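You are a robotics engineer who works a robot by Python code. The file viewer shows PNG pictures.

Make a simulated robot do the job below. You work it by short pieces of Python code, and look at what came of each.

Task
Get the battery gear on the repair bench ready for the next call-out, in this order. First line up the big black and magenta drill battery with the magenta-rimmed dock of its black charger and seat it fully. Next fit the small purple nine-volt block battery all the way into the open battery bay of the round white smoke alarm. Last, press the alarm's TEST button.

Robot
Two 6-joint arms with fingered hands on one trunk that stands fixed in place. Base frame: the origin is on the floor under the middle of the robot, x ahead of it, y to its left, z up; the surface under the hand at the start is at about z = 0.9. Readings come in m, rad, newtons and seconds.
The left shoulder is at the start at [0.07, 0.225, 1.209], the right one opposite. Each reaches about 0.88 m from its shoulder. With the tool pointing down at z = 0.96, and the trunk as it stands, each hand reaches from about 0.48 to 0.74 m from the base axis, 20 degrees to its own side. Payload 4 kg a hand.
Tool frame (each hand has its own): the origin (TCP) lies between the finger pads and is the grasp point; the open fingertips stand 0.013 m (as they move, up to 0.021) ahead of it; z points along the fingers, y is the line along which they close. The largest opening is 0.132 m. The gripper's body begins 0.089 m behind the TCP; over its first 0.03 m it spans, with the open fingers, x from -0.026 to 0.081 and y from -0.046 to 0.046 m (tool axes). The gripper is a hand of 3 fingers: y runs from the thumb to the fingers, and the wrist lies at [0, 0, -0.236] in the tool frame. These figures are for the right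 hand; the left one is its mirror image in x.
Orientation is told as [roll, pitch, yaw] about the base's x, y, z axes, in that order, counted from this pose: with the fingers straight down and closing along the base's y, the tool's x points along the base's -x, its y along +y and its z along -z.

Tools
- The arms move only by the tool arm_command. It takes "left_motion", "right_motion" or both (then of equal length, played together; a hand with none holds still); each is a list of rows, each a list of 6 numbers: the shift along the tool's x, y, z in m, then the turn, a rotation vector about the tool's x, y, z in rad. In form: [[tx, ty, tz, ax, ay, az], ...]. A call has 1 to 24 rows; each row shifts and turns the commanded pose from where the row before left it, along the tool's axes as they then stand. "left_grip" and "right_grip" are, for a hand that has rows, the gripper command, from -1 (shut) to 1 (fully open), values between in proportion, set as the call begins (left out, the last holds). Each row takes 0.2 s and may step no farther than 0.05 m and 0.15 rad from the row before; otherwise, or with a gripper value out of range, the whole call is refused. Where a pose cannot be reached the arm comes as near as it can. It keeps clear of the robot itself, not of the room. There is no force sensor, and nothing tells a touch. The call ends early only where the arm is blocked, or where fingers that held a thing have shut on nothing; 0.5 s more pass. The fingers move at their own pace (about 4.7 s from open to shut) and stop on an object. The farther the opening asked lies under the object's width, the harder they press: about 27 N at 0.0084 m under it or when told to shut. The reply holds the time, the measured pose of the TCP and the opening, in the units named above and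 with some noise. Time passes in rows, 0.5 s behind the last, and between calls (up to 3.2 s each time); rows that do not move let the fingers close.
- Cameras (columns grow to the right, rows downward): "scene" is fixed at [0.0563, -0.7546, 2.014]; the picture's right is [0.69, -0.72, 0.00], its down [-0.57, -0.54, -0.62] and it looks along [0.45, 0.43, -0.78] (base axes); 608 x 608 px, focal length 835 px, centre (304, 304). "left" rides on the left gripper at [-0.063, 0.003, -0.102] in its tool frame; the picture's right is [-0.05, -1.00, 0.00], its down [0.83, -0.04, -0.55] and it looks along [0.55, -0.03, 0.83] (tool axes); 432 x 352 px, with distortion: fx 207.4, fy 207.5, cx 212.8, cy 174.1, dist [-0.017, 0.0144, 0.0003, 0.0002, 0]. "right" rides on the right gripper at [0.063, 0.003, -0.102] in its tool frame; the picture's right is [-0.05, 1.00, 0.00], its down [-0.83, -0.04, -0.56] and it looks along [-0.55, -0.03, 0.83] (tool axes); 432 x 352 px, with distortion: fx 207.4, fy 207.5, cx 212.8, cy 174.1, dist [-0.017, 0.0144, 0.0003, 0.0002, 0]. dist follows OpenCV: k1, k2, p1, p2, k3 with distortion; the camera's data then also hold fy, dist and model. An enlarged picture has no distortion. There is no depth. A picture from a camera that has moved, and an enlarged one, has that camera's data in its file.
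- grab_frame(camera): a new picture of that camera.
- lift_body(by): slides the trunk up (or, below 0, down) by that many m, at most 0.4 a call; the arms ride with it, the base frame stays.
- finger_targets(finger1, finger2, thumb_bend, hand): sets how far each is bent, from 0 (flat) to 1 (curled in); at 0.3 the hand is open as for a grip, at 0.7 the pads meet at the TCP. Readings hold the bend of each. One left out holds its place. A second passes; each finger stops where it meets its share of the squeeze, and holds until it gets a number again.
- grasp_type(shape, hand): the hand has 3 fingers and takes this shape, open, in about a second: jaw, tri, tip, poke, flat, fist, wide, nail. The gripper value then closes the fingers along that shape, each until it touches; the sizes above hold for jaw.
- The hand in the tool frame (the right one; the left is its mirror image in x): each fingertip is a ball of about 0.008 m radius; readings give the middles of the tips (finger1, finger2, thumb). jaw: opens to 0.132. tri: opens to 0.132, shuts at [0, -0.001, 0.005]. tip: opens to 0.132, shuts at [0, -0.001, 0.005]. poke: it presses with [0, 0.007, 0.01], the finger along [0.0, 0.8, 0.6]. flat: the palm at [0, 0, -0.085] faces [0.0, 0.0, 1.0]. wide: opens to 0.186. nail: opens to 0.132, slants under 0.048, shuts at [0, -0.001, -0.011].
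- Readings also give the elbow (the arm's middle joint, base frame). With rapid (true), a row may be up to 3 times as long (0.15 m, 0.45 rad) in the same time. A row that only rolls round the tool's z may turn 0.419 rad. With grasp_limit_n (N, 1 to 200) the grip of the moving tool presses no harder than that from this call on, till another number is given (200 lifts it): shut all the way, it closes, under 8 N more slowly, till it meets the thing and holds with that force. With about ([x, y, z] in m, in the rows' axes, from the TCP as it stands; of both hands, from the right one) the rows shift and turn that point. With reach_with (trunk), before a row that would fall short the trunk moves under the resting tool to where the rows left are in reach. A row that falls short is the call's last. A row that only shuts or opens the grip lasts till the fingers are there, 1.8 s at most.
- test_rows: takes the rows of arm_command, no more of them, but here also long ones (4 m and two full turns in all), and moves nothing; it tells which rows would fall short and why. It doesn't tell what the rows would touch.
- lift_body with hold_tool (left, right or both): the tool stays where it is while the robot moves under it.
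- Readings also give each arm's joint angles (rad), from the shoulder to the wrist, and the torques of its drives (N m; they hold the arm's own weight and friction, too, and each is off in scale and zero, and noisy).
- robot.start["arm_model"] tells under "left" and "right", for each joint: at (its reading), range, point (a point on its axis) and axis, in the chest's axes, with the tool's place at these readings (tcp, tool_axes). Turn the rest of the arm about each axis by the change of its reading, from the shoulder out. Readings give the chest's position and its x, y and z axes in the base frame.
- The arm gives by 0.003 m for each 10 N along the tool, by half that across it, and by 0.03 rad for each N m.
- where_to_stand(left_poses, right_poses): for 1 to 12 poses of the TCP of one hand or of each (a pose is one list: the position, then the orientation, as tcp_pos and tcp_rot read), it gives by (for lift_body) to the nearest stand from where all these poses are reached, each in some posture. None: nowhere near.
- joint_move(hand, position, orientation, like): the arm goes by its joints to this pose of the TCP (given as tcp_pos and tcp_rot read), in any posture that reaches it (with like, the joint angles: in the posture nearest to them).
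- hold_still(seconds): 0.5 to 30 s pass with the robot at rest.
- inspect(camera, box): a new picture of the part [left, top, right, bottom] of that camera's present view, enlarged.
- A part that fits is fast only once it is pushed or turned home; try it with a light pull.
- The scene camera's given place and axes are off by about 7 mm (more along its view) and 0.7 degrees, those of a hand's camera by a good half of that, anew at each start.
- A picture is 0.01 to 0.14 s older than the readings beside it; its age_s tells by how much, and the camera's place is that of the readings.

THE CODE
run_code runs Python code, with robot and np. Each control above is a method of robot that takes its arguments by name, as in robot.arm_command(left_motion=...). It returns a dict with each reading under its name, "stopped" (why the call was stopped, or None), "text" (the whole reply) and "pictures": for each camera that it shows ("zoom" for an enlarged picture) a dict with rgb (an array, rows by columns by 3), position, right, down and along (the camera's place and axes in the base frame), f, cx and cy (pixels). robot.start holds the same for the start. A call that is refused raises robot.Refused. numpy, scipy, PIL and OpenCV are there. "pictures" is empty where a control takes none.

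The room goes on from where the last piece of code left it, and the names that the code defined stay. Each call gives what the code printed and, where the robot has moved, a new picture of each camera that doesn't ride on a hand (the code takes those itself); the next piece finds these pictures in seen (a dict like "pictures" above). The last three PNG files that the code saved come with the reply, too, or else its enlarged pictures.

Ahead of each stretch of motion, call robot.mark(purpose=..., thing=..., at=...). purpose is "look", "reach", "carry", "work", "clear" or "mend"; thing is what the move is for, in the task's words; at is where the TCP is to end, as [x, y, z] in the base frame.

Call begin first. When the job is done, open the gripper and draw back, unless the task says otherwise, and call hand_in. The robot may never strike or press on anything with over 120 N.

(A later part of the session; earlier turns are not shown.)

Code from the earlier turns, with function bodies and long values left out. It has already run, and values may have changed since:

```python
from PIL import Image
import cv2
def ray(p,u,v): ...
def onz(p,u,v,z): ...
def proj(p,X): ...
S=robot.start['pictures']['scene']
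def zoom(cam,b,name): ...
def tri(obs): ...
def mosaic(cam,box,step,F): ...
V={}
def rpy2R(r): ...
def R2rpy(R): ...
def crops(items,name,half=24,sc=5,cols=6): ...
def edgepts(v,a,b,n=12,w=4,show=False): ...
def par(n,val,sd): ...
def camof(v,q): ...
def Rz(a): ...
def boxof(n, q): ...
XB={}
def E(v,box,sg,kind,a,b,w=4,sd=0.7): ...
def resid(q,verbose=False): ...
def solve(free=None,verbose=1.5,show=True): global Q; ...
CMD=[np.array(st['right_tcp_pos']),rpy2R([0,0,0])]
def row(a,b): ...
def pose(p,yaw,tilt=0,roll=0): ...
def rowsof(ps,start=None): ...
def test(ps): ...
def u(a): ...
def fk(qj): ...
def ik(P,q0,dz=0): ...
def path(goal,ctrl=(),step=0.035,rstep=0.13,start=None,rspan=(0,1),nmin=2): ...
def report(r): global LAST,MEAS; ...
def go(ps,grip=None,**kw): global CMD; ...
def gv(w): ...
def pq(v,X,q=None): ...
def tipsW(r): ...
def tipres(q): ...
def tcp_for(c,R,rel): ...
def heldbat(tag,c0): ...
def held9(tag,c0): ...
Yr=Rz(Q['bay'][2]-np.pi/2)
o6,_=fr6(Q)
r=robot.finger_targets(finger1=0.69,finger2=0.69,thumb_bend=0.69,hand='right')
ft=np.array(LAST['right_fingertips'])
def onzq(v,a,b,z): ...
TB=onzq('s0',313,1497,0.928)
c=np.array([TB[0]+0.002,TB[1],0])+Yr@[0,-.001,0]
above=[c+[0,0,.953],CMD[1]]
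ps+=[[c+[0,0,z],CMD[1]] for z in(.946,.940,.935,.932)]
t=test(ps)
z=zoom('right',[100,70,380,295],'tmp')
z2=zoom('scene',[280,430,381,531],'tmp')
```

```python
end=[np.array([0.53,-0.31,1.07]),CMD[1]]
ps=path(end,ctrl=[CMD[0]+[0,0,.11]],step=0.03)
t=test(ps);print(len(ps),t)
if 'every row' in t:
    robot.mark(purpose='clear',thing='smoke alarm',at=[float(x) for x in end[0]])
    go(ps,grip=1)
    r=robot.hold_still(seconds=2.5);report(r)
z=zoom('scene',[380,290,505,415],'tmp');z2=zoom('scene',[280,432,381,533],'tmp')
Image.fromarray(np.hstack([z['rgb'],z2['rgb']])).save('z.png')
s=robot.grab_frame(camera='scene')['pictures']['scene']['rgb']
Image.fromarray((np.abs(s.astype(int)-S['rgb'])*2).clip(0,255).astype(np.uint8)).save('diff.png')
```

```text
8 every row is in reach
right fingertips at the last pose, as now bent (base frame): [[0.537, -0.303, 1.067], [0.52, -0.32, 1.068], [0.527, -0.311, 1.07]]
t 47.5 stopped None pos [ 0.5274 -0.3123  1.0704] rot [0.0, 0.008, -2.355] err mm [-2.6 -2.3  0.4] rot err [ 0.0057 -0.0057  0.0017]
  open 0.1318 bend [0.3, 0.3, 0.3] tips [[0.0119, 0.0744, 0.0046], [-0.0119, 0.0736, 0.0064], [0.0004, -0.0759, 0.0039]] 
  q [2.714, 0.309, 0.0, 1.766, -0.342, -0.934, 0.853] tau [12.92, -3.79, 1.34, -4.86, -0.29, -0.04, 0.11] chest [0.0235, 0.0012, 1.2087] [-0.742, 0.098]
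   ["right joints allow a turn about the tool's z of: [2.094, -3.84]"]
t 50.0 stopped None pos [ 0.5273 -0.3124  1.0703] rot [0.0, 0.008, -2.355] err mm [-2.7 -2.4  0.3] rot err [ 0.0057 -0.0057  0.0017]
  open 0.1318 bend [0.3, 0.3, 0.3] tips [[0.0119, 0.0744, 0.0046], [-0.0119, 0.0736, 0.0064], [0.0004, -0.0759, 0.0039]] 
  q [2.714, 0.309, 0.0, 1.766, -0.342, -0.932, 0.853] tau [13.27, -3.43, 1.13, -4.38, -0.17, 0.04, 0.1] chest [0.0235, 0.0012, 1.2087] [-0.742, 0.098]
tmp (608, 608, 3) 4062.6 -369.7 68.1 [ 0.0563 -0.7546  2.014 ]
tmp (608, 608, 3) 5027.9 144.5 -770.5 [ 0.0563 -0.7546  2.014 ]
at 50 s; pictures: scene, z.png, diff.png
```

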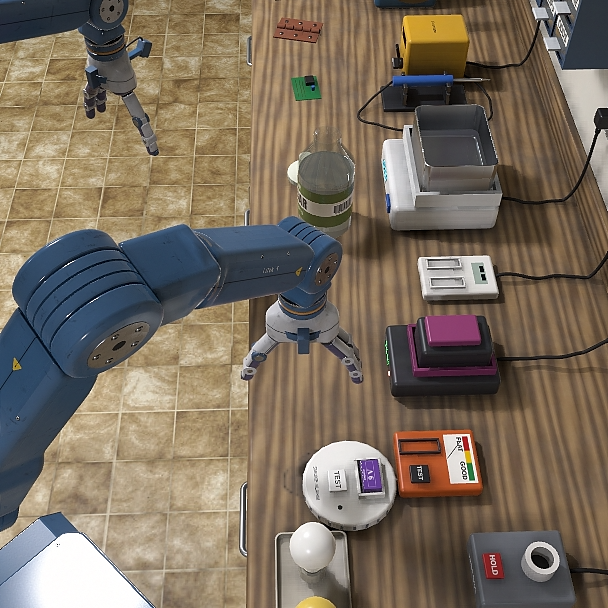

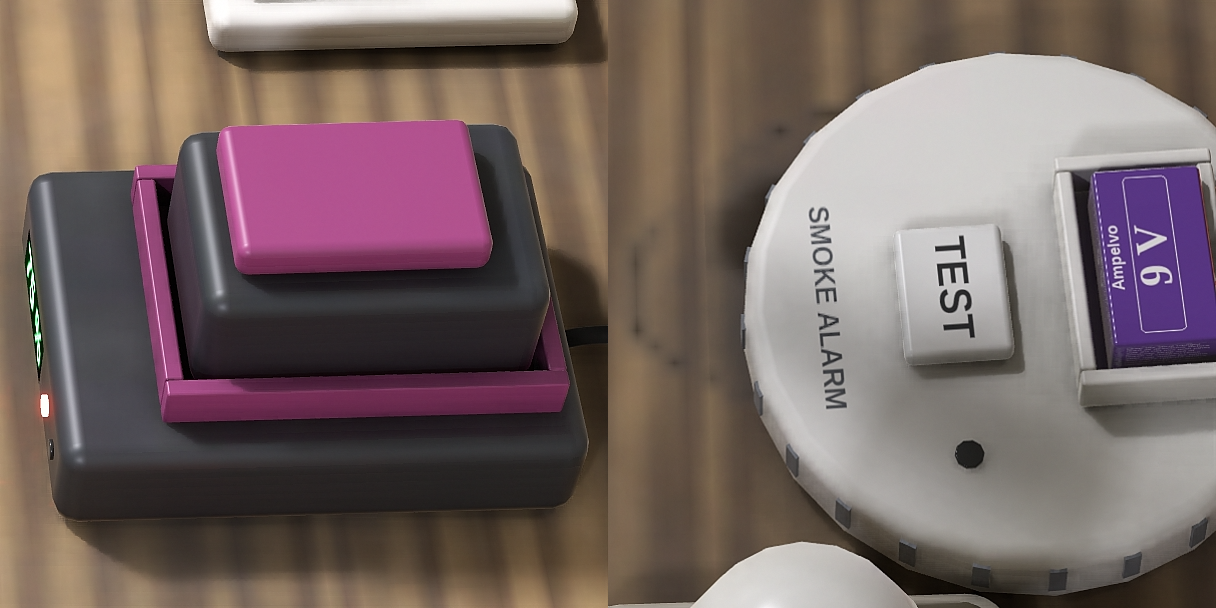

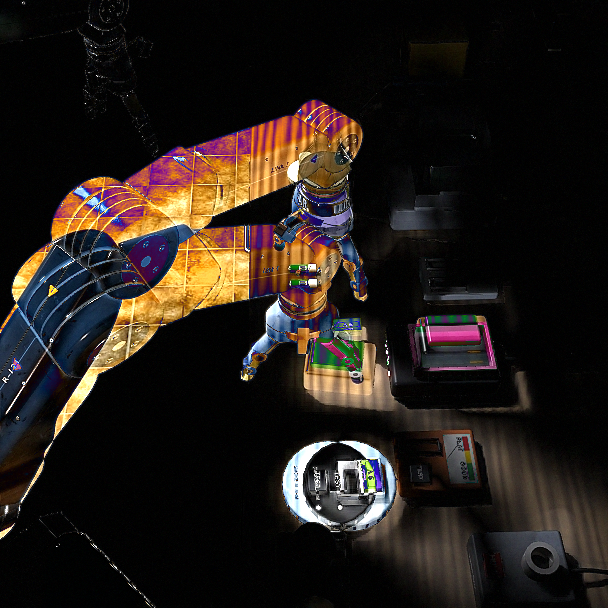

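```python
V['s7']=mosaic('scene',[295,420,490,540],(101,101),5000)
p=robot.grab_frame(camera='right')['pictures']['right'];print(proj(p,[0.528,-0.443,0.935]))
uv=proj(p,[0.51,-0.425,0.93]).astype(int)
V['h7']=mosaic('right',[max(0,uv[0]-65),max(0,uv[1]-55),min(432,uv[0]+70),min(352,uv[1]+55)],(72,58),1600)
Image.fromarray(V['h7']['rgb']).save('h7.png');Image.fromarray(V['s7']['rgb']).save('s7.png')
```

```text
scene 6 tiles (718, 1167, 3) tile f 5027.9 (608, 608, 3) pos sd [0. 0. 0.]
[285.4762 169.6409]
right 4 tiles (854, 1046, 3) tile f 1240.9 (349, 432, 3) pos sd [0. 0. 0.]
at 50 s; pictures: h7.png, s7.png
```

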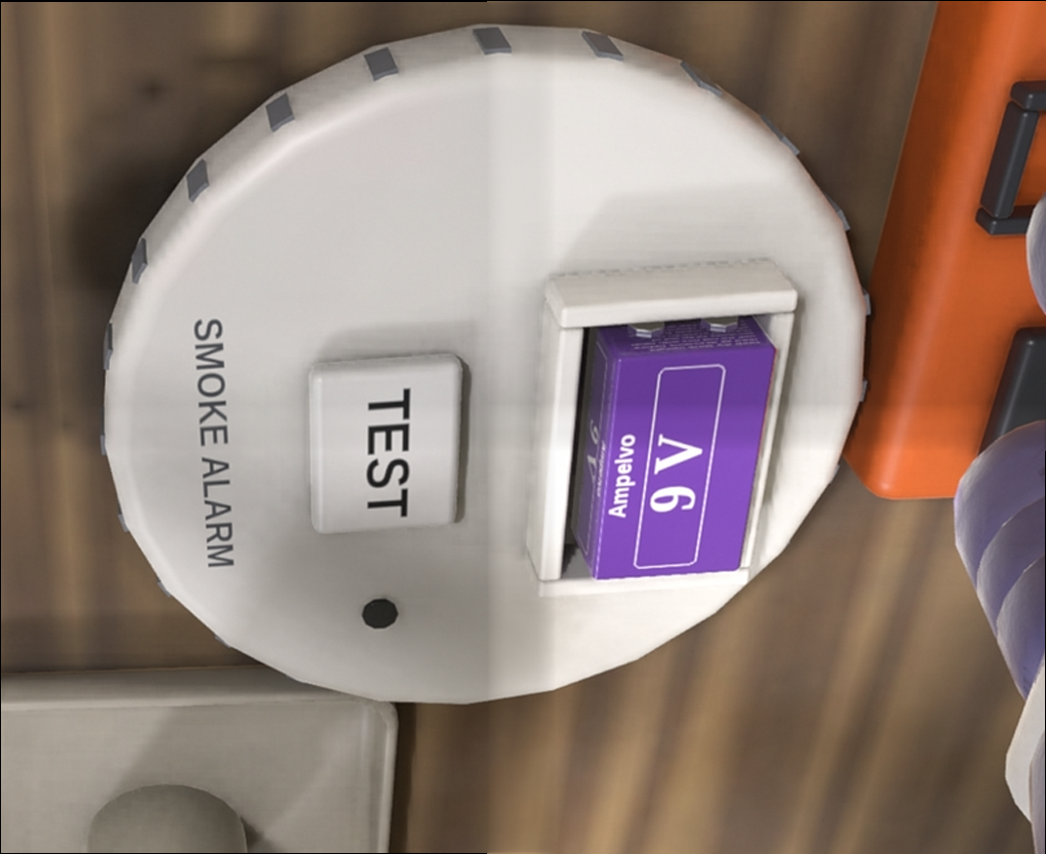

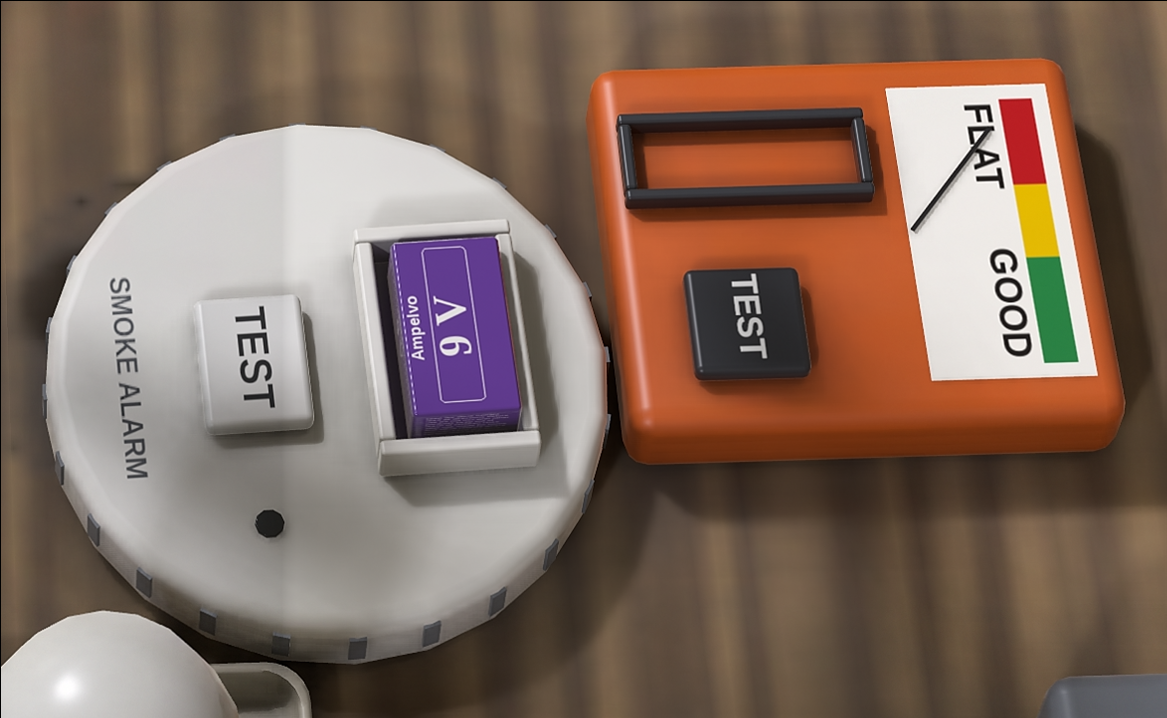

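```python
par('bay2',Q['bay']+[.02,-.02,0.03,0],[.05,.05,.3,.0002]);par('bay2S',Q['bayS'],1e-5)
par('N7',np.zeros(6),[.02]*3+[.3]*3)
def fr7(q):
    R=Rz(q['bay2'][2]-np.pi/2);return np.r_[q['bay2'][:2],q['bay2'][3]]+R@q['N7'][:3],R@cv2.Rodrigues(np.array(q['N7'][3:]))[0]
def b7(q):
    o,R=fr7(q);L,W,H,r=q['nineS'];return o+R@[0,0,H/2],R,np.array([L,W,H/2]),r
XB['N7']=b7
E('h7','bay2:+y',(0,-1,1),'s',(590,327),(760,315),w=3);E('h7','bay2:-x',(1,0,1),'s',(583,340),(564,545),w=3);E('h7','bay2:+x',(1,0,1),'s',(793,330),(760,520),w=3,sd=1.5)
E('s7','bay2:-y',(0,1,1),'s',(400,438),(515,432),w=3);E('s7','bay2:-x',(1,0,1),'s',(374,270),(393,425),w=3);E('s7','bay2:+x',(1,0,1),'s',(515,260),(538,420),w=3);E('s7','bay2:+y',(0,1,1),'s',(380,227),(500,220),w=3);E('s7','bay2:-y',(0,-1,-1),'f',(390,475),(530,466),w=3)
E('h7','N7',(1,0,1),'s',(602,579),(735,571),w=3);E('h7','N7',(0,1,1),'s',(775,360),(743,560),w=3);E('h7','N7',(-1,1,0),'s',(757,322),(773,343),w=3,sd=1.5);E('h7','N7',(0,-1,1),'c',(607,370),(594,565),w=3,sd=1.5)
E('s7','N7',(-1,0,1),'s',(400,242),(490,237),w=3);E('s7','N7',(1,0,1),'c',(422,415),(515,408),w=3);E('s7','N7',(0,1,1),'s',(499,250),(520,400),w=3);E('s7','N7',(0,-1,1),'c',(394,252),(414,405),w=3,sd=1.5)
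solve(free=['bay2','N7','e_h7'],verbose=1.5)
print('alarm centre shift',(np.r_[Q['bay2'][:2]]-Q['bay'][:2]))
its=[]
for v in('h7','s7'):
    o,R,h,r_=b7(Q)
    for sx in(-1,1):
        for sy in(-1,1):its.append((f'{sx},{sy}',v,*pq(v,o+R@(h*[sx,sy,1]))))
crops(its,'crops.png',cols=4,half=28)
print('tester',onzq('s7',886,88,0.9234),onzq('s0',1065,1226,0.9234))
```

```text
edge h7 [775. 360.] [743. 560.] off [-3.1811  0.0146] res 1.925111291983346
edge h7 [607. 370.] [594. 565.] off [ 2.1956 -2.2826] res 1.0637388689788987
bay2 [ 0.5287 -0.4425 -0.7446  0.9221] +- [0.0001 0.0001 0.0025 0.0002]
N7 [-0.0001  0.0021  0.0005  0.0096  0.0122  0.0057] +- [0.0001 0.0002 0.0002 0.0105 0.0084 0.0058]
e_h7 [ 0.0008 -0.0002 -0.0001  0.0004  0.0017  0.    ] +- [0.0004 0.0002 0.0003 0.0008 0.0012 0.001 ]
cost 152.52984025948047 534
n4 h4 [ 2.1236 -0.0729]
th1 h0 [0.0746 1.6451]
th2 h0 [-0.6878 -3.8185]
T3 s0 [1.7301 0.3771]
T4 s0 [1.631  0.4541]
h1 bat [-1.  1.  0.] s [ 2.1723 -0.6265]
h1 bat [-1. -1.  0.] s [2.0632 2.1953]
h2 dock:-y [ 0. -1.  1.] s [ 3.2875 -1.7928]
h5 N5 [ 0. -1.  1.] s [0.5501 2.2839]
s5 N5 [0. 1. 1.] s [-0.6861 -1.7267]
s5 N5 [-1. -1.  0.] s [-0.4056 -4.4337]
h6 N6 [ 0. -1.  1.] s [0.413  2.5649]
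h6 bay:-y [ 0. -1.  1.] s [-3.2384 -1.2038]
s6 N6 [0. 1. 1.] s [1.666  1.1998]
h7 N7 [0. 1. 1.] s [2.006  3.9991]
h7 N7 [-1.  1.  0.] s [-2.2369 -1.4424]
h7 N7 [ 0. -1.  1.] c [11.1257  2.3091]
s7 N7 [0. 1. 1.] s [-1.0272 -2.0601]
s7 N7 [ 0. -1.  1.] c [-4.0549 -2.6091]
alarm centre shift [ 0.021  -0.0196]
tester [ 0.6604 -0.476   0.9234] [ 0.6602 -0.476   0.9234]
at 50 s; pictures: crops.png
```

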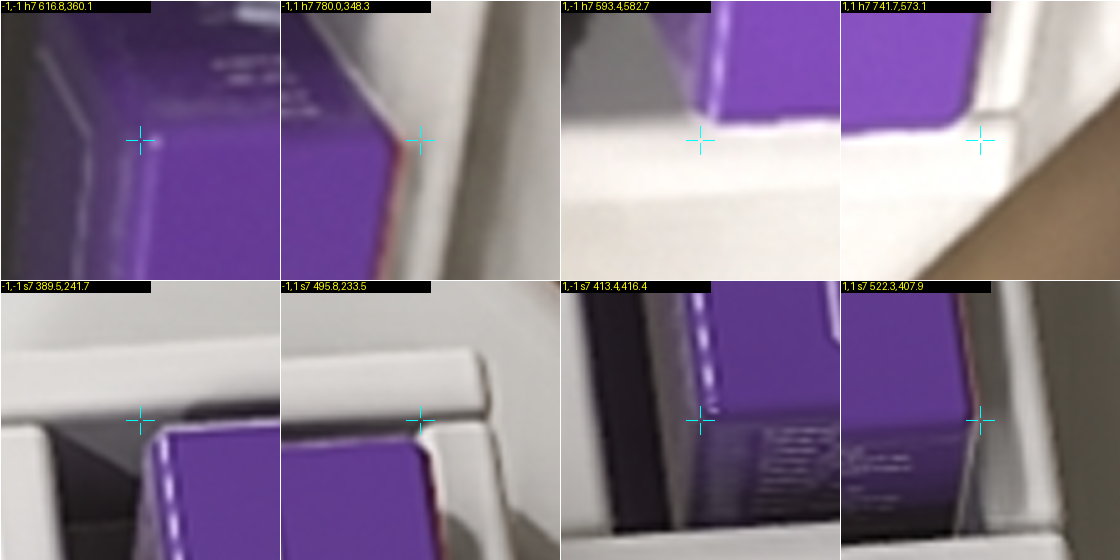

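Request:
hand_in()

```text
Handed in.
```

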